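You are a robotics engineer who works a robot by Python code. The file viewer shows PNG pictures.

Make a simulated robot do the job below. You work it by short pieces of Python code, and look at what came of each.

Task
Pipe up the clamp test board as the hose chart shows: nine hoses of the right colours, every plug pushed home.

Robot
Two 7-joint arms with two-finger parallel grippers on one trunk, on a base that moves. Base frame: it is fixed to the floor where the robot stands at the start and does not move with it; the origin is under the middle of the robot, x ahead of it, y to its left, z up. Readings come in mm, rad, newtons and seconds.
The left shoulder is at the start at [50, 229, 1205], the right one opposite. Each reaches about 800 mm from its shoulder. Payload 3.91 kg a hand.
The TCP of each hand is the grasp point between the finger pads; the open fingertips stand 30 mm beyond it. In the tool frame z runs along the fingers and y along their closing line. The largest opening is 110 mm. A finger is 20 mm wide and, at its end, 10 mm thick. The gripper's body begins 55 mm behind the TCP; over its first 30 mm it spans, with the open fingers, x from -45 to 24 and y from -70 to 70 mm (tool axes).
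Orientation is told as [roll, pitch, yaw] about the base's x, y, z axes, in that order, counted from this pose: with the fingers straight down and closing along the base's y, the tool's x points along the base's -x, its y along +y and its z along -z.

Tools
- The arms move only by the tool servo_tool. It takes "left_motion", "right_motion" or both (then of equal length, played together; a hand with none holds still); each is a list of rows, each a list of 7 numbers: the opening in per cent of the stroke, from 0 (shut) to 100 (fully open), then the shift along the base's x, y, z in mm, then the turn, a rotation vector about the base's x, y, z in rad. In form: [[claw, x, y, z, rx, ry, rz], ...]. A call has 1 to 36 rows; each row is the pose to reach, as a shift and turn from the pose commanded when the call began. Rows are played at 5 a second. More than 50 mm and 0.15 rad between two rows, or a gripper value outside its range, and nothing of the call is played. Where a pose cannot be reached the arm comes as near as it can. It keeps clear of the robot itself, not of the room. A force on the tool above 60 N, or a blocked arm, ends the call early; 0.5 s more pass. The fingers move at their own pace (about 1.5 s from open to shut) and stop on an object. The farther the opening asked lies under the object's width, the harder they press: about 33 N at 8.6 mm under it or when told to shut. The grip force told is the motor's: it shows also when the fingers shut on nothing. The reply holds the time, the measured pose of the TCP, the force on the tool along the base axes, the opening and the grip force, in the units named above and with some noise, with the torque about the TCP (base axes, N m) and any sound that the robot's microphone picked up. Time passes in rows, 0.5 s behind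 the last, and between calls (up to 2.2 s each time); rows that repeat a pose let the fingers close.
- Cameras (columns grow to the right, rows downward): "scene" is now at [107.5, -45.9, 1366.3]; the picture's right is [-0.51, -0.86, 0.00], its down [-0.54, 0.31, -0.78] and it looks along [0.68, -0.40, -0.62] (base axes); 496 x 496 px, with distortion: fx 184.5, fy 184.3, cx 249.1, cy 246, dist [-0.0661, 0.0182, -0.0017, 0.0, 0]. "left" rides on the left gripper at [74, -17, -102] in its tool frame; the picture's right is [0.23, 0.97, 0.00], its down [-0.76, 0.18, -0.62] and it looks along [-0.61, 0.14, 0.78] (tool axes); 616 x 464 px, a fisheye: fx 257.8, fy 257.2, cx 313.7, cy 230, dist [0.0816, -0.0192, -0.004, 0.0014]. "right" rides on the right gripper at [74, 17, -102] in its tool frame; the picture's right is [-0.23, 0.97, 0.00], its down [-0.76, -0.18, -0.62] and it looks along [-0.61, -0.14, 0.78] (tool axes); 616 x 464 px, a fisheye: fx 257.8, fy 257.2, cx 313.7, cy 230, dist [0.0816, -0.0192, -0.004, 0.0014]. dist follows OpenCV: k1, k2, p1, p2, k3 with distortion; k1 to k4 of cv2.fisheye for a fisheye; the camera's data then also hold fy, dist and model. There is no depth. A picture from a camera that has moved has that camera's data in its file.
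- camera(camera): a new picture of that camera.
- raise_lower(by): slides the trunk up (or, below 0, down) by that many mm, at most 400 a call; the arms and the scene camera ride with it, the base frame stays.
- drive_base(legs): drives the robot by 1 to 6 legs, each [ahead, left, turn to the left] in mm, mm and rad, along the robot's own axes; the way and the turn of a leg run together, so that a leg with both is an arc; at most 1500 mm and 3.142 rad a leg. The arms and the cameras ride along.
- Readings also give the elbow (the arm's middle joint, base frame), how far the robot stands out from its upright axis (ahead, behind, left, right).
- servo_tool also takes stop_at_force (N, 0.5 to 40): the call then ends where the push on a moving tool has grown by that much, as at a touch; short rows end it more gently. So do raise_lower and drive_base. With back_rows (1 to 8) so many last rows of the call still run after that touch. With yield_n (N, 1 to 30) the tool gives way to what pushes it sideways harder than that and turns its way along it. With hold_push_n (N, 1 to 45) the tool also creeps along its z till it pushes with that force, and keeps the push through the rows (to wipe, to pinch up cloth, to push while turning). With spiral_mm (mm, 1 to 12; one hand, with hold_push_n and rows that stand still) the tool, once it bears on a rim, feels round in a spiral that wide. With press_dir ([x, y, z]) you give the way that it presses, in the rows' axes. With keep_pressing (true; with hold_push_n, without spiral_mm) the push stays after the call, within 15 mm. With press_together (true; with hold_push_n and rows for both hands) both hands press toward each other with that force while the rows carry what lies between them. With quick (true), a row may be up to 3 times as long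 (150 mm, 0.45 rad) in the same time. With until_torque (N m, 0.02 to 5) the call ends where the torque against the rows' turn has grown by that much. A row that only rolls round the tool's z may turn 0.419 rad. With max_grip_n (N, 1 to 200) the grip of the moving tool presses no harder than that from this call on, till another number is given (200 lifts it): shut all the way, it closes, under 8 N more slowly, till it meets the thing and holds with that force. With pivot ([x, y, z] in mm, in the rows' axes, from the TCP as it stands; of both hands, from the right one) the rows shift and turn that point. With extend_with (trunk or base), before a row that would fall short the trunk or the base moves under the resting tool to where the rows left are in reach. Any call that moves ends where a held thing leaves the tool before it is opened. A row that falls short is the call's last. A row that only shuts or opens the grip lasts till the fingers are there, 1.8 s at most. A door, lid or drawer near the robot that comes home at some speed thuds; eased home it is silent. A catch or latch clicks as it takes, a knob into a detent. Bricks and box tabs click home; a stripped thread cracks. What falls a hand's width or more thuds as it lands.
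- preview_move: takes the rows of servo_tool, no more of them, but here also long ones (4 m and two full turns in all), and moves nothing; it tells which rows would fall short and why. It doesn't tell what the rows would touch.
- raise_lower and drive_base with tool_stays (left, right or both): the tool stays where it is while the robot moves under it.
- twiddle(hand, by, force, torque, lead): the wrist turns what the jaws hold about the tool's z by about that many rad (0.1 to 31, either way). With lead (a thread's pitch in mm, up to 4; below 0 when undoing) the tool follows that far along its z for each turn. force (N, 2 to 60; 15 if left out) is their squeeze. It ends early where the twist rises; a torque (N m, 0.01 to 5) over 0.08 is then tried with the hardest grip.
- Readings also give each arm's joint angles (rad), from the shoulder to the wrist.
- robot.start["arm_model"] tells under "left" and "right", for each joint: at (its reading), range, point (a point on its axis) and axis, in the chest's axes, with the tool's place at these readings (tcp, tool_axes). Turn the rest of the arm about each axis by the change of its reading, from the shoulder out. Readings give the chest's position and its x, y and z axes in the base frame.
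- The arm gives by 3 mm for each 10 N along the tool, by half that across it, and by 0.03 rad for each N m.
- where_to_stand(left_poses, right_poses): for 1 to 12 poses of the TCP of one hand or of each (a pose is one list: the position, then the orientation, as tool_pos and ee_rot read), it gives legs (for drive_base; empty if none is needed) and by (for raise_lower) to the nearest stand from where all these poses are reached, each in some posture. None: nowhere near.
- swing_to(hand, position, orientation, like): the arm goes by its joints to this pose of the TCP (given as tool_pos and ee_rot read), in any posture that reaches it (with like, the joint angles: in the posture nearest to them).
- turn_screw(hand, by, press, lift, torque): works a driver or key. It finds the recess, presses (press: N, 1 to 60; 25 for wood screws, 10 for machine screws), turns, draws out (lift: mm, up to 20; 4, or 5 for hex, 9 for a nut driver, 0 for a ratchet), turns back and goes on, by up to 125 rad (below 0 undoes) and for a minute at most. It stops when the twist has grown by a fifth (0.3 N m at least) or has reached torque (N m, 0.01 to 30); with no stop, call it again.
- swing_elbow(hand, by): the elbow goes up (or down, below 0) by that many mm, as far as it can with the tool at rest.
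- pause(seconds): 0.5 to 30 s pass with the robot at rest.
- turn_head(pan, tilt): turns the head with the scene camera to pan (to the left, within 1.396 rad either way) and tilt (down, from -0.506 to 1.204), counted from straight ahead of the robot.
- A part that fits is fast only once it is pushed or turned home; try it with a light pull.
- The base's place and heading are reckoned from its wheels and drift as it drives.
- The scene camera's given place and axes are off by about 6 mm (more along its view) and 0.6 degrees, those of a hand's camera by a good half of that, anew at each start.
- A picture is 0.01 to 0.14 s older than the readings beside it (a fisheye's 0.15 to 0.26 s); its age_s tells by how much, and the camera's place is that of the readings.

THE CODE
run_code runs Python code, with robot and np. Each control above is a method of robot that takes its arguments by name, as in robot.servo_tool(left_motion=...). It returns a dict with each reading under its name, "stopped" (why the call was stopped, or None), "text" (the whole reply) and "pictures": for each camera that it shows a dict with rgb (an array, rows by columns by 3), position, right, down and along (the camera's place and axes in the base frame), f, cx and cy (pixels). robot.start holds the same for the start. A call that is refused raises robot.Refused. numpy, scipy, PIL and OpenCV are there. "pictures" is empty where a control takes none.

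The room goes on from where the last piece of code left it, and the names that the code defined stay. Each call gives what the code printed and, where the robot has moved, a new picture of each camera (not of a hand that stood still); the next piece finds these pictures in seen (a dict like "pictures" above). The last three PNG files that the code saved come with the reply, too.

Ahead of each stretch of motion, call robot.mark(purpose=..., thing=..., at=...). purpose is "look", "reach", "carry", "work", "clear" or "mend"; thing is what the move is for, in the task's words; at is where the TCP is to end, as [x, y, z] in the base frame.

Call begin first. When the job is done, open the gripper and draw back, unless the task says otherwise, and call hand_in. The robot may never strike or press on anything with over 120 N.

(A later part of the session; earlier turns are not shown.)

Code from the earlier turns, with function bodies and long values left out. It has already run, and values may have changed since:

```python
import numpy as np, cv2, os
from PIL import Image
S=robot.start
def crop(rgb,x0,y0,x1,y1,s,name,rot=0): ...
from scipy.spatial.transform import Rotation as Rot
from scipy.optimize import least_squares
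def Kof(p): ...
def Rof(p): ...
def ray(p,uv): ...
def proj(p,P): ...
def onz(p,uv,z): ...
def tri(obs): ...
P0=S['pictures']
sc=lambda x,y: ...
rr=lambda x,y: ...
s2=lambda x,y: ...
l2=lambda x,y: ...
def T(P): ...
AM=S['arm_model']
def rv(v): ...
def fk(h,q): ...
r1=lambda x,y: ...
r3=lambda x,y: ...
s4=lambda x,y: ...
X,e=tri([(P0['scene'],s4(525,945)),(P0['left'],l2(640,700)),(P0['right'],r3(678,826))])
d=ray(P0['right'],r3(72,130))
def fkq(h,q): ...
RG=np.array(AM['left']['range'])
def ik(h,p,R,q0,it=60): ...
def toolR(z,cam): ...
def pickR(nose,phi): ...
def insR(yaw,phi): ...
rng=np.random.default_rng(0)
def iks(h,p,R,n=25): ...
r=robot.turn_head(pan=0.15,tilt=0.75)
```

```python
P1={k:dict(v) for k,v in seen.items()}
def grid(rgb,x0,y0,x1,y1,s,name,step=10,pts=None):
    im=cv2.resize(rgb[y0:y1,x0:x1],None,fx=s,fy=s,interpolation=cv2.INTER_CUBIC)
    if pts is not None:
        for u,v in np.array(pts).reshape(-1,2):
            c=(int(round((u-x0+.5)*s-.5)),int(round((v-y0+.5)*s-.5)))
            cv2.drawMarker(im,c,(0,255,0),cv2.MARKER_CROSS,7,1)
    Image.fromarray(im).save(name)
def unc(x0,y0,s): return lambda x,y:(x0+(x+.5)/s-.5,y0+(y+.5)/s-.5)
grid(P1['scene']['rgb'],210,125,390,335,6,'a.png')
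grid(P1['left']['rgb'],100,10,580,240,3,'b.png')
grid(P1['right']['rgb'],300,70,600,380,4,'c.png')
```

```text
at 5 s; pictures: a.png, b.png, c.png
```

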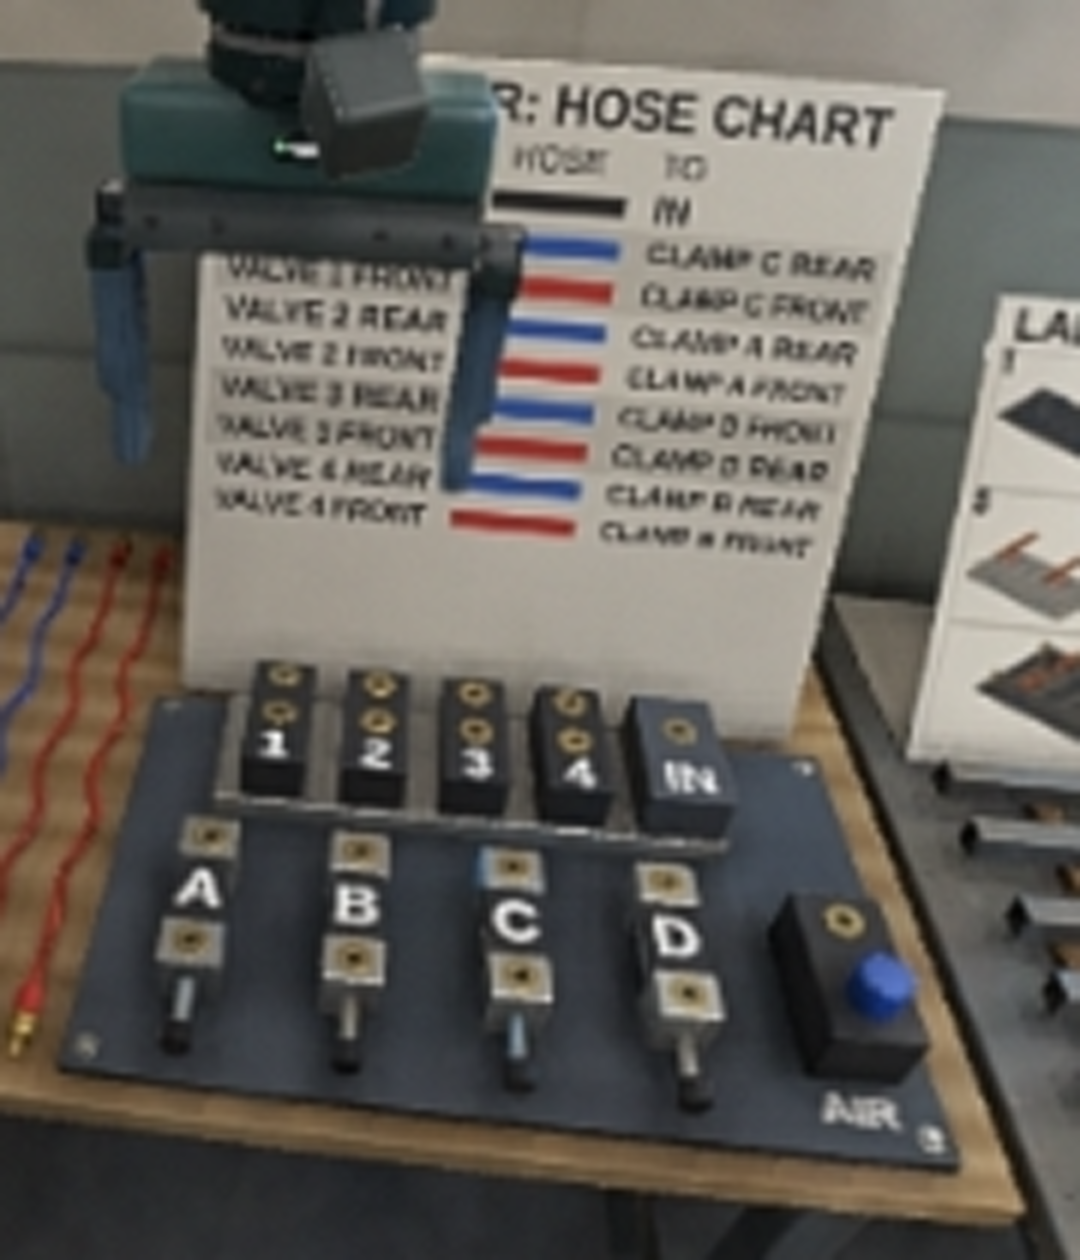

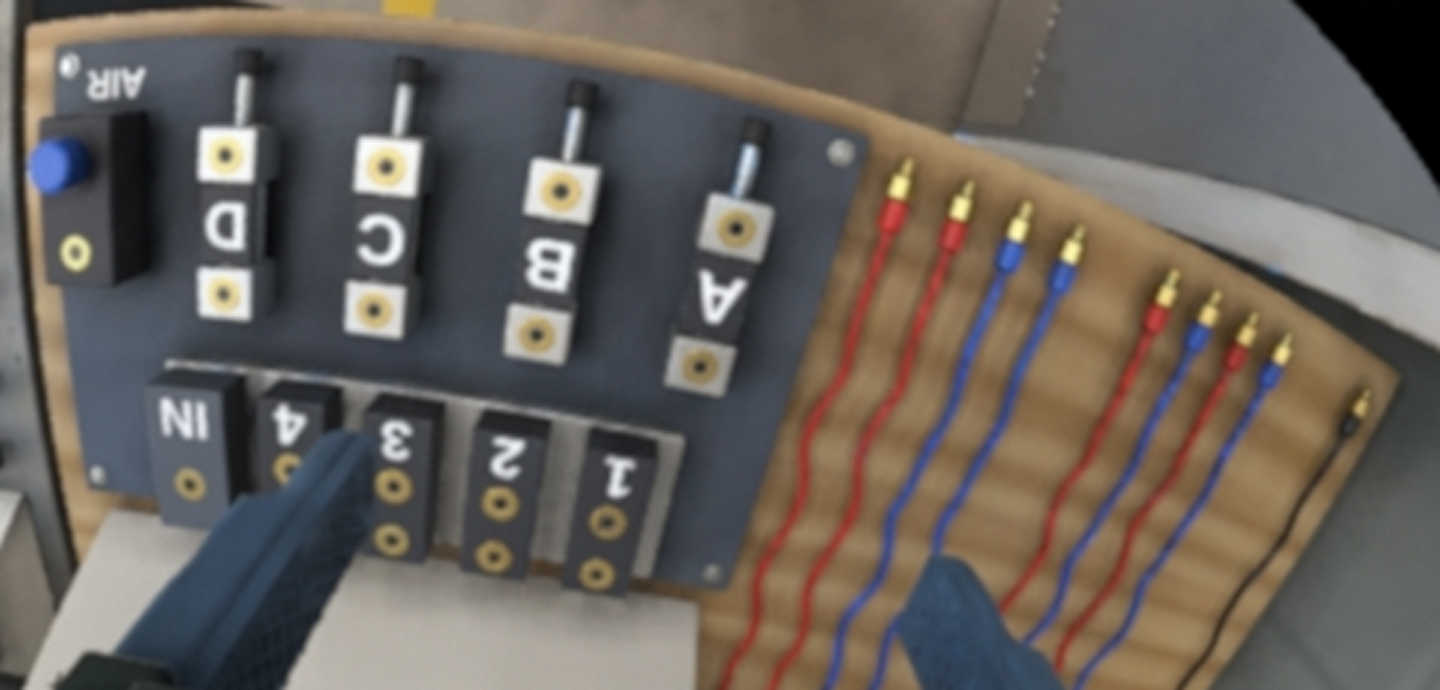

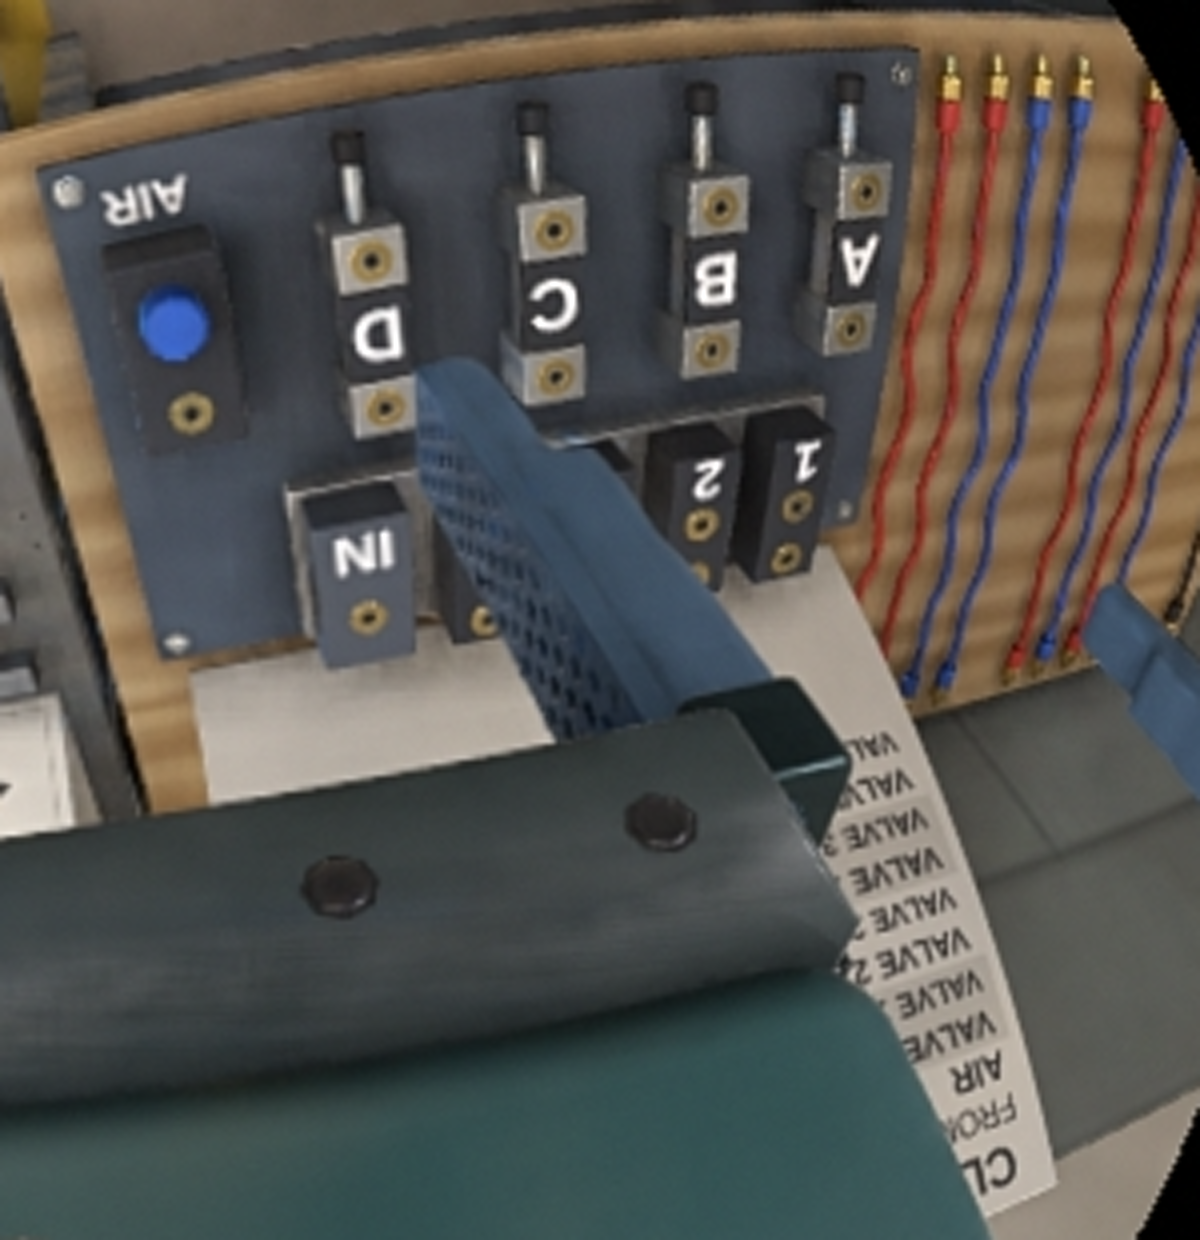

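```python
HD=-0.748
RW=rv([0,0,HD])          # W -> base
def toW(p):
    q=dict(p)
    for k in ['position','right','down','along']: q[k]=RW.T@np.array(p[k],float)
    return q
a=unc(210,125,6); b=unc(100,10,3); c=unc(300,70,4)
OBS=[]  # (set, cam, pic, name, uv)
def add(st,cam,pic,d,f):
    for n,xy in d.items(): OBS.append((st,cam,pic,n,np.array(f(*xy))))
W0={k:toW(v) for k,v in P0.items()};W1={k:toW(v) for k,v in P1.items()}
add(1,'scene',W1['scene'],dict(Af=(189,940),Bf=(353,958),Cf=(520,974),Df=(689,992),Ar=(210,835),Br=(360,850),Cr=(512,866),Dr=(666,882),v1r=(285,675),v1f=(280,714),v2r=(379,684),v2f=(377,721),v3r=(473,692),v3f=(476,731),v4r=(569,701),v4f=(575,740),IN=(679,730),AIR=(845,920),sFL=(86,1046),sFR=(932,1138),sBL=(172,706),sBR=(805,768),n1=(15,1053),ctr=(944,92),tFR=(1024,1210)),a)
add(1,'left',W1['left'],dict(Af=(736,228),Bf=(561,191),Cf=(385,166),Df=(226,155),Ar=(700,366),Br=(536,335),Cr=(374,310),Dr=(224,294),v1r=(596,574),v1f=(607,522),v2r=(493,557),v2f=(500,503),v3r=(391,540),v3f=(394,486),IN=(190,485),AIR=(75,253),sFL=(841,152),sFR=(69,66),sBL=(713,573),sBR=(98,474),n1=(909,159),n2=(968,180),n3=(1027,202),n4=(1081,226),n5=(1175,270),n6=(1217,291),n7=(1254,312),n8=(1288,333),n9=(1366,389),tFR=(26,26),tFL=(1399,374)),b)
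add(1,'right',W1['right'],dict(Af=(867,191),Bf=(720,206),Cf=(553,230),Df=(371,261),Ar=(850,329),Br=(712,350),Cr=(555,377),Dr=(385,408),v1r=(786,557),v1f=(797,506),v2f=(702,524),IN=(368,617),AIR=(191,413),sFL=(901,74),sFR=(68,191),sBL=(846,511),sBR=(176,642),n1=(951,56),n2=(998,55),n3=(1043,56),n4=(1085,57),ctl=(1057,1185)),c)
add(0,'right',W0['right'],dict(Af=(496,585),Bf=(614,638),Cf=(736,693),Df=(857,745),Ar=(541,510),Br=(652,556),Cr=(765,605),Dr=(877,653),v1r=(643,402),v1f=(628,429),v2f=(701,457),v4r=(857,488),v4f=(850,519),IN=(931,537),AIR=(991,723),sFL=(400,636),sFR=(975,895),sBL=(556,402),sBR=(1012,593),n1=(350,626),n2=(305,606),n3=(266,584),n4=(228,563),n5=(160,524),n6=(128,507),ctr=(1214,117)),rr)
add(0,'scene',W0['scene'],dict(Af=(485,491),Df=(746,532),sFL=(428,543),sFR=(878,609),sBL=(472,398),sBR=(820,442),IN=(747,411),AIR=(834,501),ctr=(888,80),n8=(130,501)),sc)
add(0,'left',W0['left'],dict(Af=(1068,692),Bf=(1118,749),Ar=(1092,641),Br=(1140,696),sFL=(994,707),n1=(964,688),n8=(760,486),n7=(785,506)),l2)
OBS.append((0,'scene',W0['scene'],'hand',np.array(s4(330,605))));OBS.append((0,'left',W0['left'],'hand',np.array(l2(648,530))));OBS.append((0,'right',W0['right'],'hand',np.array(r3(357,568))))
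OBS.append((1,'scene',W1['scene'],'hand',np.array((77,327.))))
def corr(p,c6,b3=None):
    R=Rof(p); q=dict(p)
    pos=p['position']+R@c6[:3]; R2=R@rv(c6[3:6])
    if b3 is not None:
        Rb=rv([0,0,b3[2]]); pos=Rb@pos+np.array([b3[0],b3[1],0]); R2=Rb@R2
    q['position']=pos;q['right'],q['down'],q['along']=R2.T
    return q
from collections import Counter
cnt=Counter(o[3] for o in OBS); names=[n for n in cnt if cnt[n]>1]
X0=np.array([tri([(o[2],o[4]) for o in OBS if o[3]==n])[0] for n in names])
cams=['scene','left','right']
def res(x):
    C=x[:18].reshape(3,6);B=x[18:21];X=x[21:].reshape(-1,3);out=[];cache={}
    for st,cam,pic,n,uv in OBS:
        if n not in names: continue
        k=id(pic)
        if k not in cache: cache[k]=corr(pic,C[cams.index(cam)],B if st==0 else None)
        out.append((proj(cache[k],X[names.index(n)])-uv)/0.4)
    return np.r_[np.concatenate(out),(C/np.array([[5,5,8,.01,.01,.01],[2.5,2.5,4,.006,.006,.006],[2.5,2.5,4,.006,.006,.006]])).ravel(),B/[8,8,.015]]
sol=least_squares(res,np.r_[np.zeros(21),X0.ravel()],loss='soft_l1',x_scale='jac')
print(sol.x[:18].reshape(3,6),sol.x[18:21],np.sqrt(np.mean(sol.fun**2))*.4)
PT=dict(zip(names,sol.x[21:].reshape(-1,3)));CC=dict(zip(cams,sol.x[:18].reshape(3,6)))
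for n in names: print(n,PT[n].round(1))
print(RW.T@np.array(r['chest position']))
```

```text
[[ 4.9142 -0.0131 -4.0117  0.0037  0.0119 -0.0093]
 [ 0.7164  0.9955  2.7199 -0.0058 -0.0043 -0.0002]
 [ 1.5575 -0.784  -0.5384  0.0009 -0.0023 -0.002 ]] [-3.38    1.5635  0.0048] 0.21170990393177208
Af [670.  106.6 890.3]
Bf [671.8  21.4 889.9]
Cf [673.2 -64.5 890.5]
Df [ 675.2 -149.6  890. ]
Ar [743.7 108.2 889.5]
Br [745.3  22.6 890.1]
Cr [746.8 -62.9 890.3]
Dr [ 748.6 -148.1  890.2]
v1r [870.7  79.6 907.1]
v1f [835.8  79.  907.1]
v2r [872.8  19.4 906.6]
v2f [836.6  19.3 907.6]
v3r [872.3 -40.2 909. ]
v3f [839.  -41.1 905.8]
v4r [ 877.4 -101.2  904.5]
v4f [ 844.1 -102.1  902.7]
IN [ 859.  -166.3  906.8]
AIR [ 730.1 -239.4  896.5]
sFL [619.8 152.1 856.2]
sFR [ 628.4 -273.7  856.3]
sBL [883.2 156.7 859.1]
sBR [ 892.1 -268.6  857.3]
n1 [610.9 187.9 854. ]
ctr [1044.  -251.4 1228.2]
tFR [ 601.8 -315.8  846.5]
n2 [610.1 225.3 851.3]
n3 [609.3 260.8 853.2]
n4 [609.  297.6 853.2]
n5 [608.  366.6 856.9]
n6 [606.9 402.3 857.1]
n7 [606.7 440.9 853.9]
n8 [606.3 477.5 851.7]
hand [441.3 469.1 924. ]
[ 214.0658   30.6964 1205.4   ]
at 5 s; pictures: none, as the robot has not moved
```

```python
R0=np.diag([-1,1,-1.])
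LAST=[r]
def pose(h,r=None):
    r=r or LAST[0]
    return RW.T@np.array(r[h+'_tool_pos'],float), RW.T@Rot.from_euler('xyz',r[h+'_ee_rot']).as_matrix()@R0
def mark(purpose,thing,p): robot.mark(purpose=purpose,thing=thing,at=[float(x) for x in np.round(RW@np.array(p,float),1)])
def show(r,hs=('left','right')):
    print('t',r['clock'],'stopped:',r['stopped'],'chest',(RW.T@np.array(r['chest position'])).round(1))
    for h in hs:
        p,R=pose(h,r)
        print(' ',h,p.round(1),'z',R[:,2].round(3),'x',R[:,0].round(3),'F',(RW.T@np.array(r[h+'_ft_force'])).round(1),'M',(RW.T@np.array(r[h+'_ft_torque'])).round(2),'w',r[h+'_gripper_width'],r[h+'_grip_force'],'elb',(RW.T@np.array(r[h+'_elbow'])).round(),'q',r[h+'_joint angles'])
    known=('clock','left_','right_','trunk travel','robot x','stands out','chest','head pan')
    for l in r['text'].split('\n'):
        if not l.startswith(known): print('  >>',l)
# plug dimensions from the left picture
pl=corr(W1['left'],CC['left'])
for n,pts in [('h1',[(909,159),(905,174),(897,199),(891,232),(887,186),(912,190)]),('h2',[(968,180),(964,195),(958,220),(952,251)]),('h9',[(1366,389),(1347,435)]),('board',[(868,136),(728,588)]),('tabFL',[(1399,374)])]:
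    print(n,np.round(onz(pl,[b(*x) for x in pts],853),1).tolist())
ps=corr(W1['scene'],CC['scene'])
print(onz(ps,[a(165,543),a(125,541),a(78,538),a(35,535)],853))
pr=corr(W1['right'],CC['right'])
print(onz(pr,[c(938,702),c(1008,685),c(1170,632)],853))
mark('reach','clamp test board and hoses',[782,71,1184])
r=robot.drive_base(legs=[[80,0,0]]);LAST[0]=r;show(r);print(r['robot x, y, heading'])
```

```text
h1 [[611.4, 188.9, 853.0], [619.7, 189.5, 853.0], [633.8, 189.8, 853.0], [651.8, 192.7, 853.0], [628.9, 182.3, 853.0], [626.5, 196.0, 853.0]]
h2 [[610.7, 223.9, 853.0], [619.1, 224.7, 853.0], [633.2, 226.4, 853.0], [650.5, 229.5, 853.0]]
h9 [[609.4, 575.5, 853.0], [646.4, 581.9, 853.0]]
board [[607.0, 164.2, 853.0], [896.0, 171.7, 853.0]]
tabFL [585.1, 601.9, 853.0]
[[1088.7445  203.0784  853.    ]
 [1086.1662  236.3802  853.    ]
 [1084.1258  275.9642  853.    ]
 [1082.6667  312.568   853.    ]]
[[1088.4362  310.647   853.    ]
 [1090.1342  387.8952  853.    ]
 [1081.4828  595.9368  853.    ]]
t 6.5 stopped: None chest [ 293.1   30.5 1205.7]
  left [ 780.4   68.4 1183.8] z [ 0.001 -0.001 -1.   ] x [-1.     0.001 -0.001] F [0.6 0.  0.9] M [0.   0.   0.01] w 110.1 0.1 elb [ 629.  321. 1317.] q [1.939, 0.267, -1.571, 1.325, -1.246, 1.749, -2.054]
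  right [ 667.1 -271.1 1222.8] z [ 0.  0. -1.] x [-1.  0.  0.] F [-0.4 -0.8  0.4] M [ 0.03 -0.06  0.03] w 110.1 0.0 elb [ 406. -416. 1418.] q [-0.204, 2.332, 0.483, 1.881, -0.808, 1.506, -2.587]
[235.1, -175.0, -0.746]
at 7 s; pictures: scene, right, left
```

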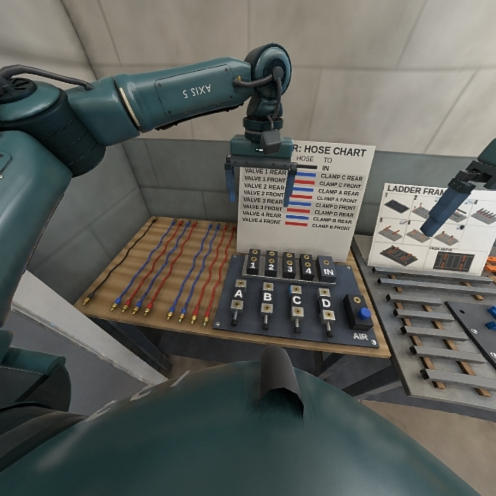

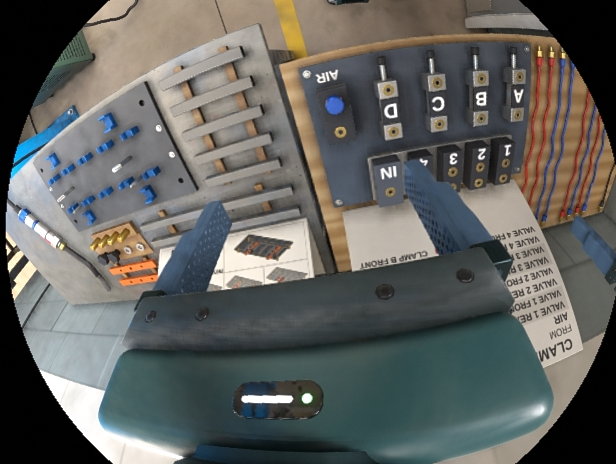

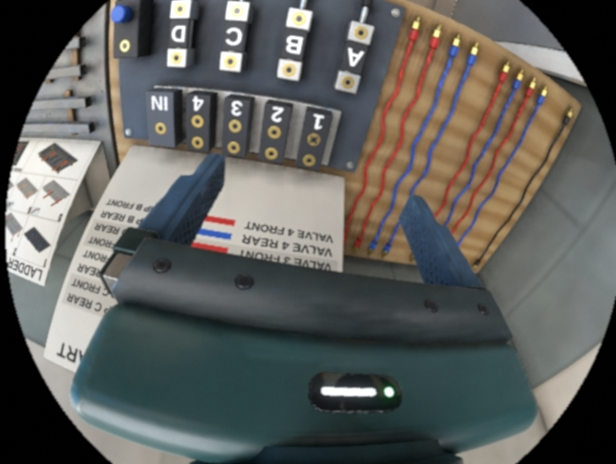

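```python
def snap(cam):
    return toW(robot.camera(camera=cam)['pictures'][cam])
def cpic(cam,p): return corr(p,CC[cam])
W2={k:snap(k) for k in cams}
PORTS=['Af','Bf','Cf','Df','Ar','Br','Cr','Dr','v1r','v1f','v2r','v2f','v3r','v3f','v4r','v4f','IN','AIR']
def rect(p,O,ex,ey,nx,ny,s):
    gx,gy=np.meshgrid((np.arange(nx)-(nx-1)/2)*s,(np.arange(ny)-(ny-1)/2)*s)
    P=np.array(O,float)+gx[...,None]*np.array(ex,float)+gy[...,None]*np.array(ey,float)
    uv=proj(p,P).astype(np.float32)
    return cv2.remap(p['rgb'],uv[...,0],uv[...,1],cv2.INTER_CUBIC)
def findport(p,X,rng_=5,s=0.2):
    n=int((10+rng_)/s)*2+1
    im=rect(p,X,[0,-1,0],[-1,0,0],n,n,s).astype(np.float32)
    yel=(im[...,0]+im[...,1])/2-im[...,2]
    m=int(10/s);gx,gy=np.meshgrid(np.arange(-m,m+1)*s,np.arange(-m,m+1)*s);rr_=np.hypot(gx,gy)
    t=cv2.GaussianBlur(((rr_>2.8)&(rr_<8)).astype(np.float32),(0,0),1/s)
    c1=cv2.matchTemplate(yel,t,cv2.TM_CCOEFF_NORMED)
    m2=int(6/s);t2=t[m-m2:m+m2+1,m-m2:m+m2+1]
    c2=cv2.matchTemplate(im[...,0].copy(),t2,cv2.TM_CCOEFF_NORMED)[m-m2:-(m-m2),m-m2:-(m-m2)]
    cc=(c1+c2)/2
    j,i=np.unravel_index(cc.argmax(),cc.shape);k=(cc.shape[0]-1)/2
    Y=np.array(X)+np.array([-(j-k)*s,-(i-k)*s,0])
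    return proj(p,Y),cc.max(),Y,im.astype(np.uint8),(i+m,j+m)
def detect(p,names=PORTS,rng_=5,sheet=None,thr=0.6):
    out={};tiles=[]
    for n in names:
        uv=proj(p,PT[n]);H,Wd=p['rgb'].shape[:2]
        if not(8<uv[0]<Wd-8 and 8<uv[1]<H-8): continue
        uv,scv,Y,im,c_=findport(p,PT[n],rng_)
        if scv>thr: out[n]=uv
        cv2.circle(im,c_,40,(0,255,0) if scv>thr else (255,0,0),1);cv2.putText(im,'%s %.2f'%(n,scv),(2,12),0,.45,(0,255,255),1);tiles.append(cv2.resize(im,(140,140)))
    if sheet is not None:
        while len(tiles)%9: tiles.append(np.zeros((140,140,3),np.uint8))
        for i in range(0,len(tiles),9): sheet.append(np.hstack(tiles[i:i+9]))
    return out
sh=[]
D2={k:detect(cpic(k,W2[k]),sheet=sh) for k in cams}
Image.fromarray(np.vstack(sh)).save('a.png')
grid(W2['scene']['rgb'],225,135,385,245,7,'b.png')
```

```text
at 7 s; pictures: a.png, b.png
```

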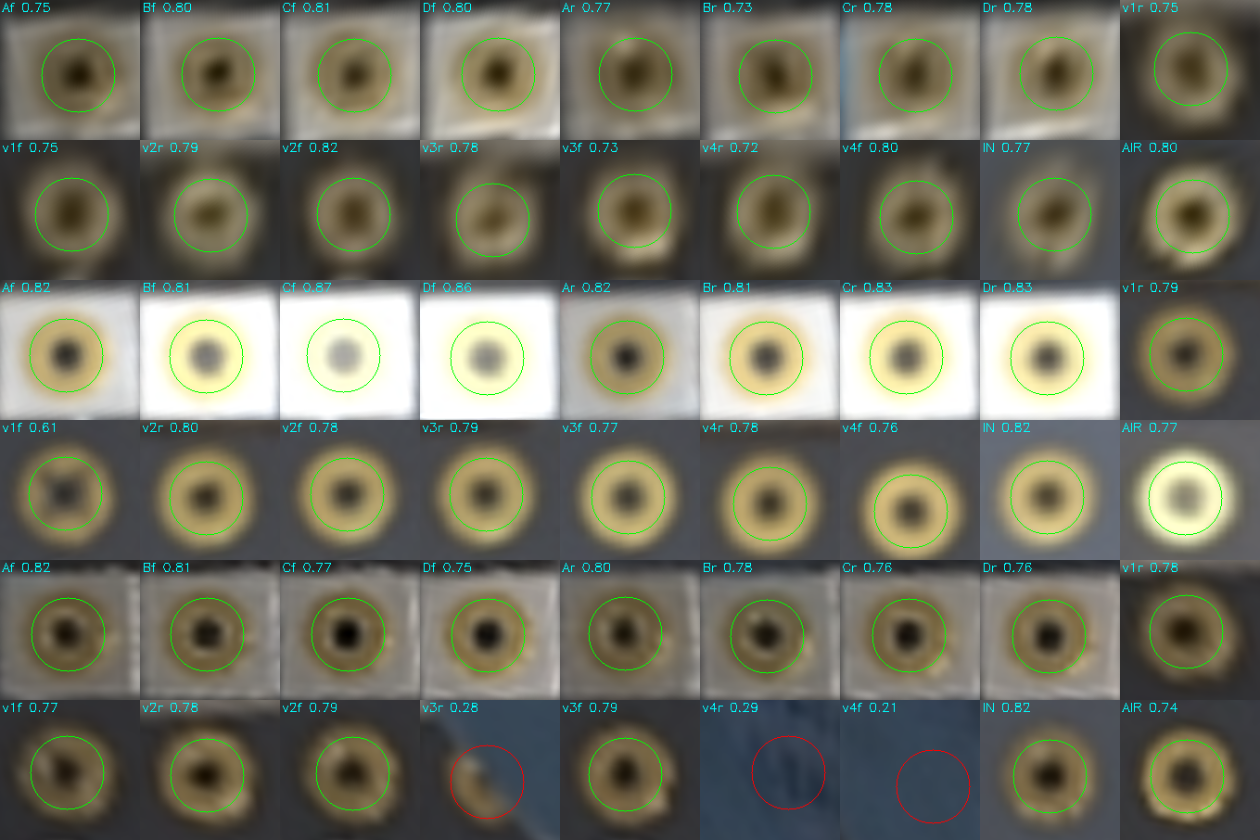

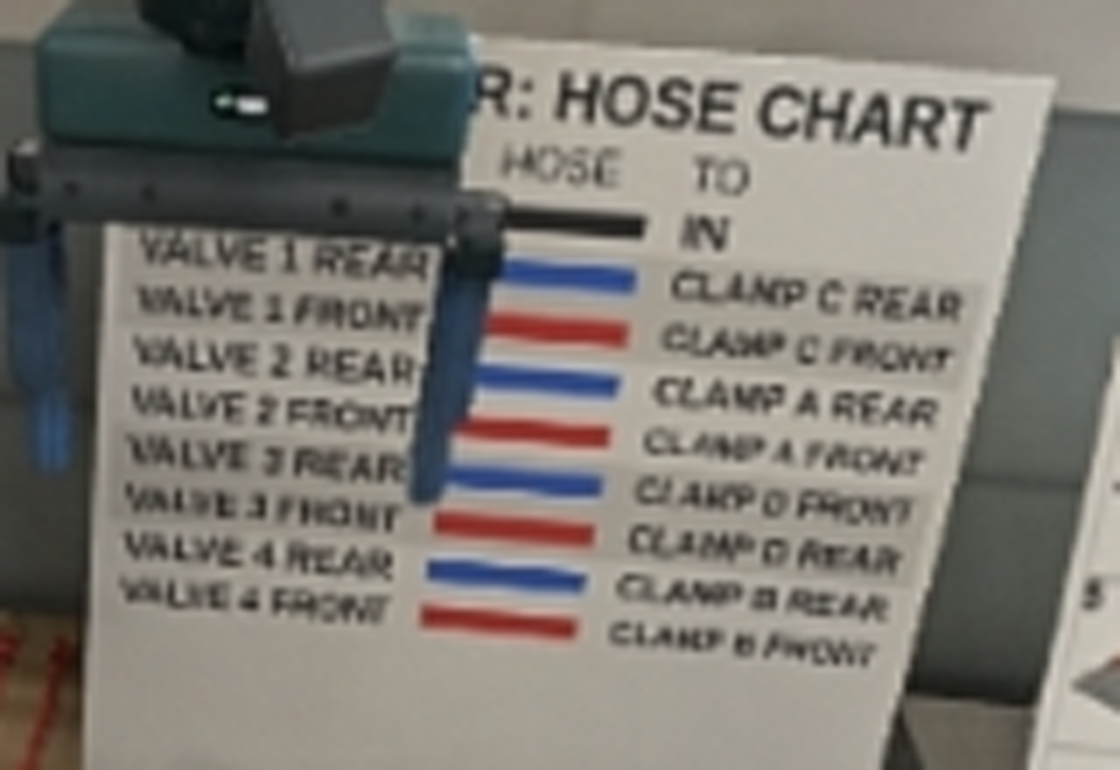

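```python
def chest(): return RW.T@np.array(LAST[0]['chest position'])
def ik_all(h,p,R,psi):
    # analytic: psi = swivel, 0 = elbow up, + = outward
    s=1 if h=='left' else -1
    Sx=np.array([50,229*s,0.]);w=p-190*R[:,2]-Sx;L=np.linalg.norm(w)
    l1=np.hypot(310,20);l2=np.hypot(300,20)
    c_=(L*L-l1*l1-l2*l2)/(2*l1*l2)
    if c_>1: return []
    q4=np.arccos(c_)+np.arctan2(20,310)+np.arctan2(20,300)
    if q4>RG[3,1]: return []
    e0=np.array([20,0,-310.]);w0=e0+rv([0,-q4,0])@np.array([-20,0,-300.])
    u=w/L;up=np.array([0,0,1.])-u*u[2];up/=np.linalg.norm(up);out=np.cross(up,u)*s
    v=np.cos(psi)*up+np.sin(psi)*out
    u0=w0/L;v0=e0-u0*(e0@u0);v0/=np.linalg.norm(v0)
    Rs=np.array([u,v,np.cross(u,v)]).T@np.array([u0,v0,np.cross(u0,v0)])
    a1,a2,a3=Rot.from_matrix(Rs).as_euler('YXZ')
    sols=[];wr=lambda x:(x+np.pi)%(2*np.pi)-np.pi
    Rw_=(Rs@rv([0,-q4,0])).T@R@R0
    b1,b2,b3=Rot.from_matrix(Rw_).as_euler('ZYZ')
    for A in [(a1,a2,a3),(a1+np.pi,np.pi-a2,a3+np.pi)]:
        for B in [(b1,b2,b3),(b1+np.pi,-b2,b3+np.pi)]:
            q=wr(np.array([-A[0],s*A[1],s*A[2],q4,s*B[0],-B[1],s*B[2]]))
            if np.all(q>RG[:,0])and np.all(q<RG[:,1]): sols.append(q)
    return sols
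def swivel(h,q):
    s=1 if h=='left' else -1
    _,_,pts,_=fkq(h,q);w=pts[5]-pts[1];u=w/np.linalg.norm(w);up=np.array([0,0,1.])-u*u[2];up/=np.linalg.norm(up);out=np.cross(up,u)*s
    e=pts[3]-pts[1];return np.arctan2(e@out,e@up)
for h in ['left','right']:
    q=np.array(r[h+'_joint angles']);p,R,_,_=fkq(h,q);print(h,np.degrees(swivel(h,q)),ik_all(h,p,R,swivel(h,q)))
GP=np.array([-6.7,0,26.]);PH=np.radians(35);D=np.radians
def scan(h,nm,G,R,dz=0):
    p=np.array(G)-R@GP-chest()-[0,0,dz];s_={1:'',-1:''}
    for psi in range(-30,151,10):
        so=ik_all(h,p,R,D(psi))
        for b_ in (1,-1): s_[b_]+='#' if any(np.sign(q[5])==b_ for q in so) else '.'
    print('%-5s %-14s q6+ %s  q6- %s'%(h,nm,s_[1],s_[-1]))
print(' '*25+'-  0  3  6  9  2  5')
for Y in [190,226,298,403,478,577]: scan('left','pick%d'%Y,[640,Y,853],pickR([-1,0,0],PH))
for yaw in (0,-30,-60): scan('left','hold %d'%yaw,[690,130,1280],insR(D(yaw),PH))
for n,yaw in [('v3f',-60),('v3r',-60),('v1r',-70),('Ar',-70),('Af',-45),('Br',0),('Bf',0),('AIR',-20),('IN',-20)]: scan('left',n+' %d'%yaw,PT[n]+[0,0,25],insR(D(yaw),PH))
for yaw in (20,45,70): scan('right','take %d'%yaw,[760,80,980],insR(D(yaw),PH))
for n,yaw in [('Dr',60),('Df',30),('v2r',0),('v2f',10),('Cr',0),('Cf',0),('v4r',60),('IN',60),('AIR',30)]: scan('right',n+' %d'%yaw,PT[n]+[0,0,25],insR(D(yaw),PH))
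```

```text
left 81.78029654629444 [array([ 1.939 ,  0.267 , -1.571 ,  1.325 ,  1.8956, -1.749 ,  1.0876]), array([ 1.939,  0.267, -1.571,  1.325, -1.246,  1.749, -2.054])]
right 58.261908909389845 [array([-0.204 ,  2.332 ,  0.483 ,  1.881 ,  2.3336, -1.506 ,  0.5546]), array([-0.204,  2.332,  0.483,  1.881, -0.808,  1.506, -2.587])]
                         -  0  3  6  9  2  5
left  pick190        q6+ .......#######.....  q6- .......#######.....
left  pick226        q6+ .......######......  q6- .......######......
left  pick298        q6+ .......#####.......  q6- .......#####.......
left  pick403        q6+ .......####........  q6- .......####........
left  pick478        q6+ ...................  q6- .......###.........
left  pick577        q6+ ......####.........  q6- ......####.........
left  hold 0         q6+ .......######......  q6- .......######......
left  hold -30       q6+ .......#########...  q6- .......#########...
left  hold -60       q6+ ........##...####..  q6- ........#########..
left  v3f -60        q6+ ......#..####....##  q6- ......#############
left  v3r -60        q6+ .......##.......###  q6- .......############
left  v1r -70        q6+ .......############  q6- ........###########
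left  Ar -70         q6+ ........#...#######  q6- ........###########
left  Af -45         q6+ ........##########.  q6- ........###########
left  Br 0           q6+ .....###########...  q6- .....##############
left  Bf 0           q6+ ......##########...  q6- ......#############
left  AIR -20        q6+ ...................  q6- ...................
left  IN -20         q6+ .........#########.  q6- .........#########.
right take 20        q6+ ....##############.  q6- ....###############
right take 45        q6+ ......#############  q6- ......#############
right take 70        q6+ ......##.###.....##  q6- .......############
right Dr 60          q6+ .......############  q6- .......############
right Df 30          q6+ ........##########.  q6- .......############
right v2r 0          q6+ ......###########..  q6- ......#############
right v2f 10         q6+ ......############.  q6- ......#############
right Cr 0           q6+ .......##########..  q6- .......############
right Cf 0           q6+ .......#########...  q6- .......############
right v4r 60         q6+ ........###########  q6- ........###########
right IN 60          q6+ .......############  q6- ........###########
right AIR 30         q6+ .....##########..##  q6- .....##############
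at 7 s; pictures: none, as the robot has not moved
```

```python
B0=sol.x[18:21]
views=[corr(W0['scene'],CC['scene'],B0),corr(W0['right'],CC['right'],B0),corr(W0['left'],CC['left'],B0),cpic('scene',W1['scene']),cpic('left',W1['left']),cpic('scene',W2['scene'])]
tiles=[]
for p in views:
    im=rect(p,[500,500,700],[1,0,0],[0,0,-1],200,800,2).copy()
    for X in range(300,700,50): cv2.line(im,(int((X-500)/2+99.5),0),(int((X-500)/2+99.5),12 if X%100 else 800),(0,255,0),1)
    tiles.append(im);print(p['position'].round())
Image.fromarray(np.hstack(tiles)).save('a.png')
```

```text
[ 104.   36. 1369.]
[ 409.    2. 1323.]
[ 284.  303. 1285.]
[ 328.   38. 1362.]
[ 630.   53. 1285.]
[ 406.   37. 1362.]
at 7 s; pictures: a.png
```

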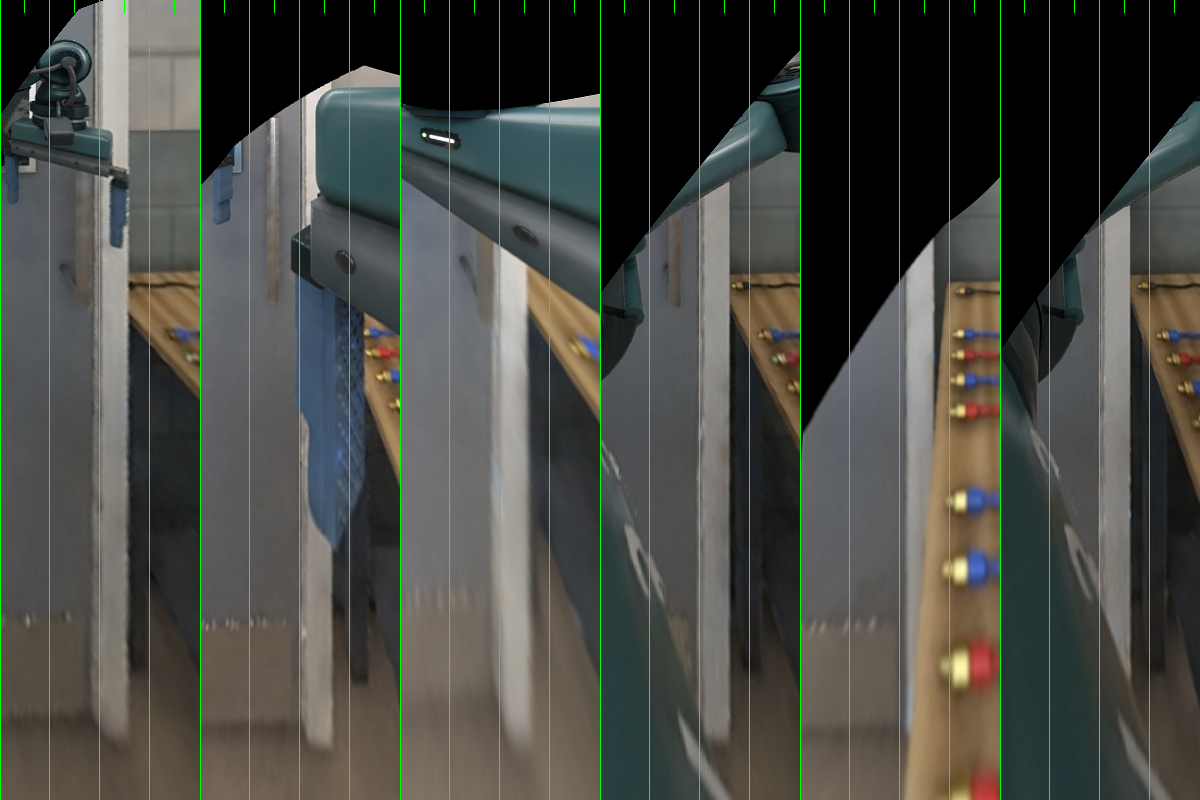

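```python
def doorgap(q,ch=None):
    ch=chest() if ch is None else ch
    _,_,pts,_=fkq('left',q);pts=pts+ch
    L=np.r_[np.linspace(pts[1],pts[3],12),np.linspace(pts[3],pts[5],12)]
    d1=np.hypot(np.maximum(0,np.maximum(505-L[:,0],L[:,0]-563)),np.maximum(0,507-L[:,1]))
    d2=np.hypot(L[:,0]-445,L[:,1]-470)-14
    d3=np.where(L[:,0]<563,530,612)-L[:,1]
    return min(d1.min(),d2.min(),d3.min())
for Y in [226,298,367,403,440,478,577]:
  for lift in (0,100):
    R=pickR([-1,0,0],PH);p=np.array([640,Y,853+lift])-R@GP-chest();o=[]
    for psi in range(30,100,10):
        so=[q for q in ik_all('left',p,R,D(psi)) if q[5]<0]
        if so:o.append('%d:%d'%(psi,doorgap(so[0])))
    print(Y,lift,o)
R=pickR([-1,0,0],PH);p=np.array([640,226,933])-R@GP-chest()
print(ik_all('left',p,R,D(55)))
print(robot.preview_move(left_motion=[[100,*(RW@(p+chest()-pose('left')[0])),*(RW@Rot.from_matrix(R@pose('left')[1].T).as_rotvec())]])['text'])
```

```text
226 0 ['40:162', '50:151', '60:141', '70:128', '80:117', '90:110']
226 100 ['40:151', '50:138', '60:120', '70:105', '80:93']
298 0 ['40:137', '50:116', '60:97', '70:82', '80:73']
298 100 ['50:93', '60:73', '70:58']
367 0 ['40:98', '50:78', '60:61', '70:50', '80:45']
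367 100 ['50:56', '60:38']
403 0 ['40:81', '50:62', '60:48', '70:39']
403 100 ['50:41', '60:26']
440 0 ['40:67', '50:50', '60:38', '70:32']
440 100 ['50:30', '60:17']
478 0 ['40:56', '50:42', '60:34']
478 100 ['50:22']
577 0 ['30:35', '40:35', '50:35', '60:35']
577 100 ['40:26']
[array([ 1.7093,  0.4755, -2.2951,  1.3992,  2.4768, -1.7102,  0.6232]), array([ 1.7093,  0.4755, -2.2951,  1.3992, -0.6648,  1.7102, -2.5184])]
every row is in reach
at 7 s; pictures: scene
```

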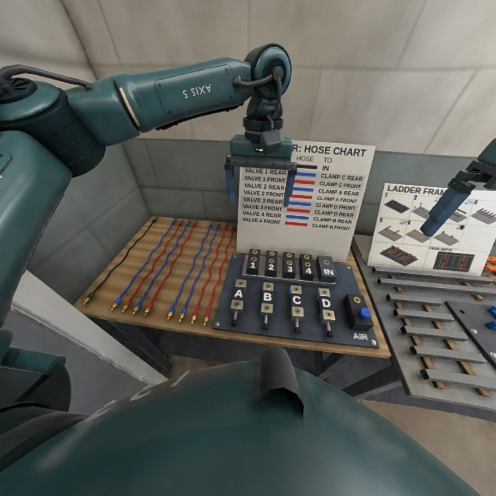

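```python
def gap2(q,ch,hd):
    _,_,pts,_=fkq('left',q);pts=pts@rv([0,0,hd]).T+ch
    L=np.r_[np.linspace(pts[1],pts[3],12),np.linspace(pts[3],pts[5],12)]
    d1=np.hypot(np.maximum(0,np.maximum(505-L[:,0],L[:,0]-563)),np.maximum(0,507-L[:,1]))
    d2=np.hypot(L[:,0]-445,L[:,1]-470)-14
    d3=np.where(L[:,0]<563,530,612)-L[:,1]
    return min(d1.min(),d2.min(),d3[:-4].min()),pts[3]
def opts(G,R,ch,hd,psis=range(0,200,15)):
    Rz=rv([0,0,-hd]);p=Rz@(np.array(G)-R@GP-ch);o=[]
    for psi in psis:
        so=ik_all('left',p,Rz@R,D(psi))
        if so:
            g,e=gap2(so[0],np.array(ch),hd);o.append('%d%s:%d'%(psi,''.join('+' if q[5]>0 else '-' for q in so),g)+('(z%d)'%e[2] if psi>120 else ''))
    return ' '.join(o)
for ch,hd in [((293,30,1283),0),((293,-30,1205),0),((293,30,1205),-0.4),((293,-20,1283),-0.4),((293,-20,1205),-0.4),((340,-20,1205),0)]:
    print(ch,hd)
    for Y in (403,478,577): print('  near',Y,opts([640,Y,853],pickR([-1,0,0],PH),ch,hd))
for ch,hd in [((293,30,1100),0),((330,30,1120),0),((293,0,1150),-0.4)]:
    print(ch,hd)
    for Y in (385,495,595): print('  far',Y,opts([1058,Y,853],pickR([1,0.1,0],PH),ch,hd))
```

```text
(293, 30, 1283) 0
  near 403 45-:100 60-:84 75-+:76
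  near 478 30-+:102 45-+:91 60-:83 75-:79
  near 577 
(293, -30, 1205) 0
  near 403 45-:110 60-:95
  near 478 45-+:104 60-+:94
  near 577 
(293, 30, 1205) -0.4
  near 403 60-+:41 75-+:18
  near 478 60-:19
  near 577 30-+:63 45-+:39 60-+:22
(293, -20, 1283) -0.4
  near 403 30-:146 45-:117 60-:96 75-:88
  near 478 15-+:152 30-+:129 45-+:109 60-+:98 75-+:94
  near 577 
(293, -20, 1205) -0.4
  near 403 60-+:69 75-+:61
  near 478 45-:80 60-:64
  near 577 15-+:98 30-+:96 45-+:94 60-+:92 75-+:88
(340, -20, 1205) 0
  near 403 45-+:83 60-+:57 75-+:47
  near 478 45-:64 60-:47
  near 577 30-+:88 45-+:79 60-+:72
(293, 30, 1100) 0
  far 385 45-+:123 60-+:104 75-+:91 90-+:86 105-+:89 120-+:100 135-+:118(z960) 150-+:138(z942) 195-:187(z930)
  far 495 45-+:101 60+:90 75+:84 90+:81 105+:84 120+:90 135-+:101(z994) 150-+:115(z984) 165-+:131(z977) 180-+:143(z975) 195-:153(z977)
  far 595 
(330, 30, 1120) 0
  far 385 45-+:114 60-+:91 75-+:74 90-+:65 105-+:65 120-+:77 135-+:99(z948) 150-+:130(z926) 195-:194(z911)
  far 495 45-+:82 60-+:63 75-+:50 90-+:44 105-+:46 120+:57 135+:75(z972) 150+:98(z954) 165-+:126(z943) 180-+:153(z940) 195-:169(z943)
  far 595 
(293, 0, 1150) -0.4
  far 385 15-:210 60-+:112 75-+:92 90-+:84 105-+:89 120-+:106 135-+:133(z955) 150+:168(z931) 165+:207(z916) 180-:239(z910) 195-:258(z916)
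  far 495 45-+:115 60+:95 75+:83 90+:79 105+:84 120+:98 135-+:117(z985) 150-+:142(z968) 165-+:169(z957) 180-+:191(z953) 195-+:201(z957)
  far 595
at 7 s; pictures: none, as the robot has not moved
```

```python
def swingsim(h,q0,q1,ch):
    p0=fkq(h,q0)[0];p1=fkq(h,q1)[0];dev=0;P=[]
    for t in np.linspace(0,1,21):
        p=fkq(h,q0+(q1-q0)*t)[0];s=np.clip((p-p0)@(p1-p0)/max(1e-6,(p1-p0)@(p1-p0)),0,1)
        dev=max(dev,np.linalg.norm(p-p0-s*(p1-p0)));P.append(p+ch)
    P=np.array(P);return round(dev),P.min(0).round(),P.max(0).round()
ch=np.array([293,30.5,1283])
for h,G,R in [('left',[640,226,1000],pickR([-1,0,0],PH)),('left',[690,130,1280],insR(D(-60),D(60))),('left',[750,60,1350],insR(D(-60),D(75))),('right',[700,-60,1080],insR(D(45),PH)),('right',[700,-150,1200],insR(D(45),D(50))),('right',[750,-200,1350],insR(D(35),D(70)))]:
    q0=np.array(r[h+'_joint angles'])
    for psi in (55,70):
        for q in ik_all(h,np.array(G)-R@GP-ch,R,D(psi)):
            print(h,G,psi,q.round(2),swingsim(h,q0,q,ch))
```

```text
left [640, 226, 1000] 55 [ 1.68  0.47 -2.29  1.38  2.47 -1.7   0.61] (226, array([657., -77., 985.]), array([ 967.,  226., 1301.]))
left [640, 226, 1000] 55 [ 1.68  0.47 -2.29  1.38 -0.68  1.7  -2.53] (28, array([ 657.,   71., 1020.]), array([ 780.,  226., 1262.]))
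left [640, 226, 1000] 70 [ 1.53  0.56 -2.01  1.38  2.29 -1.82  0.74] (229, array([657., -72., 986.]), array([ 977.,  226., 1319.]))
left [640, 226, 1000] 70 [ 1.53  0.56 -2.01  1.38 -0.85  1.82 -2.4 ] (29, array([ 657.,   71., 1020.]), array([ 780.,  226., 1262.]))
left [690, 130, 1280] 55 [-0.15  2.27  0.33  2.35 -0.07  0.24  2.15] (161, array([ 677.,   71., 1241.]), array([ 780.,  303., 1336.]))
left [690, 130, 1280] 70 [ 2.8   1.08 -2.54  2.35  2.26 -0.36 -0.24] (186, array([ 668.,    2., 1262.]), array([ 780.,  152., 1441.]))
left [690, 130, 1280] 70 [ 2.8   1.08 -2.54  2.35 -0.88  0.36  2.9 ] (44, array([ 677.,   71., 1262.]), array([ 783.,  158., 1287.]))
left [690, 130, 1280] 70 [-0.34  2.06  0.6   2.35  2.26 -0.36 -0.24] (282, array([ 677.,   44., 1255.]), array([ 780.,  359., 1460.]))
left [690, 130, 1280] 70 [-0.34  2.06  0.6   2.35 -0.88  0.36  2.9 ] (183, array([ 677.,   71., 1228.]), array([ 789.,  319., 1306.]))
left [750, 60, 1350] 55 [ 2.67  0.77 -2.45  2.16 -2.   -0.12 -2.11] (91, array([ 737.,   71., 1262.]), array([ 853.,   89., 1350.]))
left [750, 60, 1350] 55 [ 2.67  0.77 -2.45  2.16  1.15  0.12  1.03] (111, array([ 667.,   -3., 1262.]), array([ 780.,   83., 1377.]))
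left [750, 60, 1350] 55 [-0.47  2.38  0.69  2.16 -2.   -0.12 -2.11] (409, array([ 737.,   71., 1205.]), array([ 870.,  481., 1409.]))
left [750, 60, 1350] 55 [-0.47  2.38  0.69  2.16  1.15  0.12  1.03] (280, array([ 735.,   68., 1251.]), array([ 780.,  351., 1459.]))
left [750, 60, 1350] 70 [ 2.42  0.92 -2.13  2.16  1.93 -0.14  0.14] (143, array([ 660.,  -20., 1262.]), array([ 780.,   83., 1451.]))
left [750, 60, 1350] 70 [-0.72  2.22  1.01  2.16  1.93 -0.14  0.14] (340, array([ 737.,   55., 1253.]), array([ 785.,  397., 1495.]))
right [700, -60, 1080] 55 [ 2.24  0.71 -2.44  2.35  1.01 -0.54  1.11] (137, array([ 661., -281., 1097.]), array([ 743.,  -11., 1308.]))
right [700, -60, 1080] 55 [ 2.24  0.71 -2.44  2.35 -2.13  0.54 -2.03] (157, array([ 663., -385., 1097.]), array([ 731.,  -62., 1300.]))
right [700, -60, 1080] 55 [-0.9   2.43  0.7   2.35  1.01 -0.54  1.11] (134, array([ 668., -270., 1097.]), array([ 721.,  -28., 1300.]))
right [700, -60, 1080] 55 [-0.9   2.43  0.7   2.35 -2.13  0.54 -2.03] (81, array([ 668., -270., 1097.]), array([ 744.,  -74., 1300.]))
right [700, -60, 1080] 70 [ 1.99  0.87 -2.15  2.35  1.08 -0.75  0.91] (122, array([ 665., -273., 1097.]), array([ 771.,  -51., 1321.]))
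right [700, -60, 1080] 70 [ 1.99  0.87 -2.15  2.35 -2.06  0.75 -2.23] (161, array([ 657., -385., 1097.]), array([ 718.,  -74., 1300.]))
right [700, -60, 1080] 70 [-1.15  2.27  0.99  2.35  1.08 -0.75  0.91] (159, array([ 668., -270., 1097.]), array([ 739.,  -20., 1300.]))
right [700, -60, 1080] 70 [-1.15  2.27  0.99  2.35 -2.06  0.75 -2.23] (68, array([ 668., -270., 1097.]), array([ 726.,  -74., 1300.]))
right [700, -150, 1200] 55 [-0.07  2.21  0.05  2.42  2.02 -0.21 -0.02] (156, array([ 646., -270., 1212.]), array([ 731.,  -98., 1358.]))
right [700, -150, 1200] 70 [-0.13  1.97  0.2   2.42  1.72 -0.45  0.21] (155, array([ 658., -270., 1212.]), array([ 738., -107., 1365.]))
right [700, -150, 1200] 70 [-0.13  1.97  0.2   2.42 -1.42  0.45 -2.93] (46, array([ 668., -271., 1210.]), array([ 702., -167., 1300.]))
right [750, -200, 1350] 55 [ 0.24  2.32 -0.11  2.25 -2.8  -0.18 -1.26] (123, array([ 668., -326., 1298.]), array([ 796., -215., 1388.]))
right [750, -200, 1350] 55 [ 0.24  2.32 -0.11  2.25  0.34  0.18  1.88] (63, array([ 667., -270., 1295.]), array([ 728., -174., 1353.]))
right [750, -200, 1350] 70 [ 0.27  2.09 -0.    2.25  2.25 -0.25 -0.12] (131, array([ 653., -270., 1300.]), array([ 754., -122., 1464.]))
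at 7 s; pictures: none, as the robot has not moved
```

```python
from scipy.interpolate import CubicSpline, PchipInterpolator
from scipy.spatial.transform import RotationSpline, Slerp
GPH={'left':GP.copy(),'right':np.array([-3,0,22.])}
def gpose(h):
    p,R=pose(h);return p+R@GPH[h],R
def plan(h,wps,v=40,w=0.12,n=None,ease=True):
    """wps: list of (G,R,claw) for the grasp point; returns a list of (tcp,R,claw)"""
    G0,R0_=gpose(h);c0=CL[h]
    Gs=np.array([G0]+[np.array(x[0],float) for x in wps]);Rs=Rot.from_matrix([R0_]+[x[1] for x in wps]);cs=[c0]+[x[2] for x in wps]
    seg=np.maximum(np.maximum(np.linalg.norm(np.diff(Gs,axis=0),axis=1)/v,(Rs[1:]*Rs[:-1].inv()).magnitude()/w),0.05)
    t=np.r_[0,np.cumsum(seg)]
    pg=PchipInterpolator(t,Gs);sl=Slerp(t,Rs)
    N=n or int(np.ceil(t[-1]+(1 if ease and t[-1]>1.5 else 0)))
    while True:
        u=np.arange(1,N+1)/N
        if ease and N>=4:
            wt=np.ones(N);wt[0]=wt[-1]=0.5;u=np.cumsum(wt)/wt.sum()
        tt=np.clip(u*t[-1],0,t[-1]);out=[]
        for x in tt:
            R=sl(x).as_matrix();out.append((pg(x)-R@GPH[h],R,float(np.interp(x,t,cs))))
        P=np.array([pose(h)[0]]+[o[0] for o in out]);RR=Rot.from_matrix([R0_]+[o[1] for o in out])
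        if np.linalg.norm(np.diff(P,axis=0),axis=1).max()<49 and (RR[1:]*RR[:-1].inv()).magnitude().max()<0.147: return out
        N+=1
def rows(h,pl):
    p0,R0_=pose(h)
    return [[c_,*map(float,RW@(p-p0)),*map(float,RW@Rot.from_matrix(R@R0_.T).as_rotvec())] for p,R,c_ in pl]
CL={'left':100,'right':100}
def go(left=None,right=None,v=40,w=0.12,dry=False,quiet=False,**kw):
    W_={h:x for h,x in (('left',left),('right',right)) if x}
    pls={h:plan(h,x,v,w) for h,x in W_.items()}
    if len(pls)==2:
        for _ in range(3):
            N=max(len(x) for x in pls.values());pls={h:plan(h,x,v,w,n=N) for h,x in W_.items()}
    a_={h+'_motion':rows(h,x) for h,x in pls.items()}
    if dry:
        print(len(list(pls.values())[0]),'rows',robot.preview_move(**a_)['text']);return pls
    r=robot.servo_tool(**a_,**kw);LAST[0]=r
    for h,x in W_.items(): CL[h]=x[-1][2]
    if not quiet:
        show(r,tuple(W_))
        if 'left' in W_: q=np.array(r['left_joint angles']);print('  doorgap',round(doorgap(q)),'psi',round(np.degrees(swivel('left',q))))
    return r
pc=lambda mm:mm/110*100
mark('reach','red hose plug',[660,195,1000])
r=robot.raise_lower(by=76);LAST[0]=r;show(r)
n1=np.array([-np.cos(D(10)),-np.sin(D(10)),0])
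Rp=pickR(n1,PH)
go(left=[([642,192,935],Rp,pc(22))],dry=True)
go(left=[([642,192,935],Rp,pc(22))])
Rr=insR(D(40),PH);Gr=np.array([730,-70,1040.])
so=ik_all('right',Gr-Rr@GPH['right']-chest(),Rr,D(70));print(so)
qr=[q for q in so if q[5]<0 and q[0]>1][0]
print(swingsim('right',np.array(LAST[0]['right_joint angles']),qr,chest()))
```

```text
t 8.0 stopped: None chest [ 293.4   30.4 1281.3]
  left [ 782.9   69.4 1258.4] z [ 0.001 -0.001 -1.   ] x [-1.     0.001 -0.001] F [-0.1  0.4  0.1] M [ 0.01  0.02 -0.01] w 110.1 0.0 elb [ 624.  321. 1391.] q [1.937, 0.267, -1.569, 1.325, -1.25, 1.749, -2.054]
  right [ 667.5 -271.7 1297.6] z [ 0.  0. -1.] x [-1.  0.  0.] F [-0.6 -0.8 -0.3] M [0.01 0.01 0.02] w 110.1 0.0 elb [ 407. -417. 1493.] q [-0.204, 2.332, 0.48, 1.883, -0.81, 1.503, -2.587]
10 rows every row is in reach
t 10.5 stopped: None chest [ 293.1   30.4 1281.4]
  left [654.4 193.9 958.7] z [-0.806 -0.141 -0.574] x [-0.566 -0.096  0.819] F [-1.4 -0.3  0.5] M [-0.01  0.01 -0.01] w 21.9 0.2 elb [ 605.  402. 1193.] q [1.253, 0.546, -1.765, 1.281, -0.983, 1.763, -2.265]
  >> left joints allow a turn about the tool's z of: [0.698, -5.585]
  doorgap 111 psi 82
[array([ 1.8517,  0.824 , -2.1517,  2.2322,  0.9371, -0.7406,  1.0063]), array([ 1.8517,  0.824 , -2.1517,  2.2322, -2.2045,  0.7406, -2.1352])]
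(113, array([ 667., -278., 1056.]), array([ 795.,  -61., 1298.]))
at 10 s; pictures: scene, right, left
```

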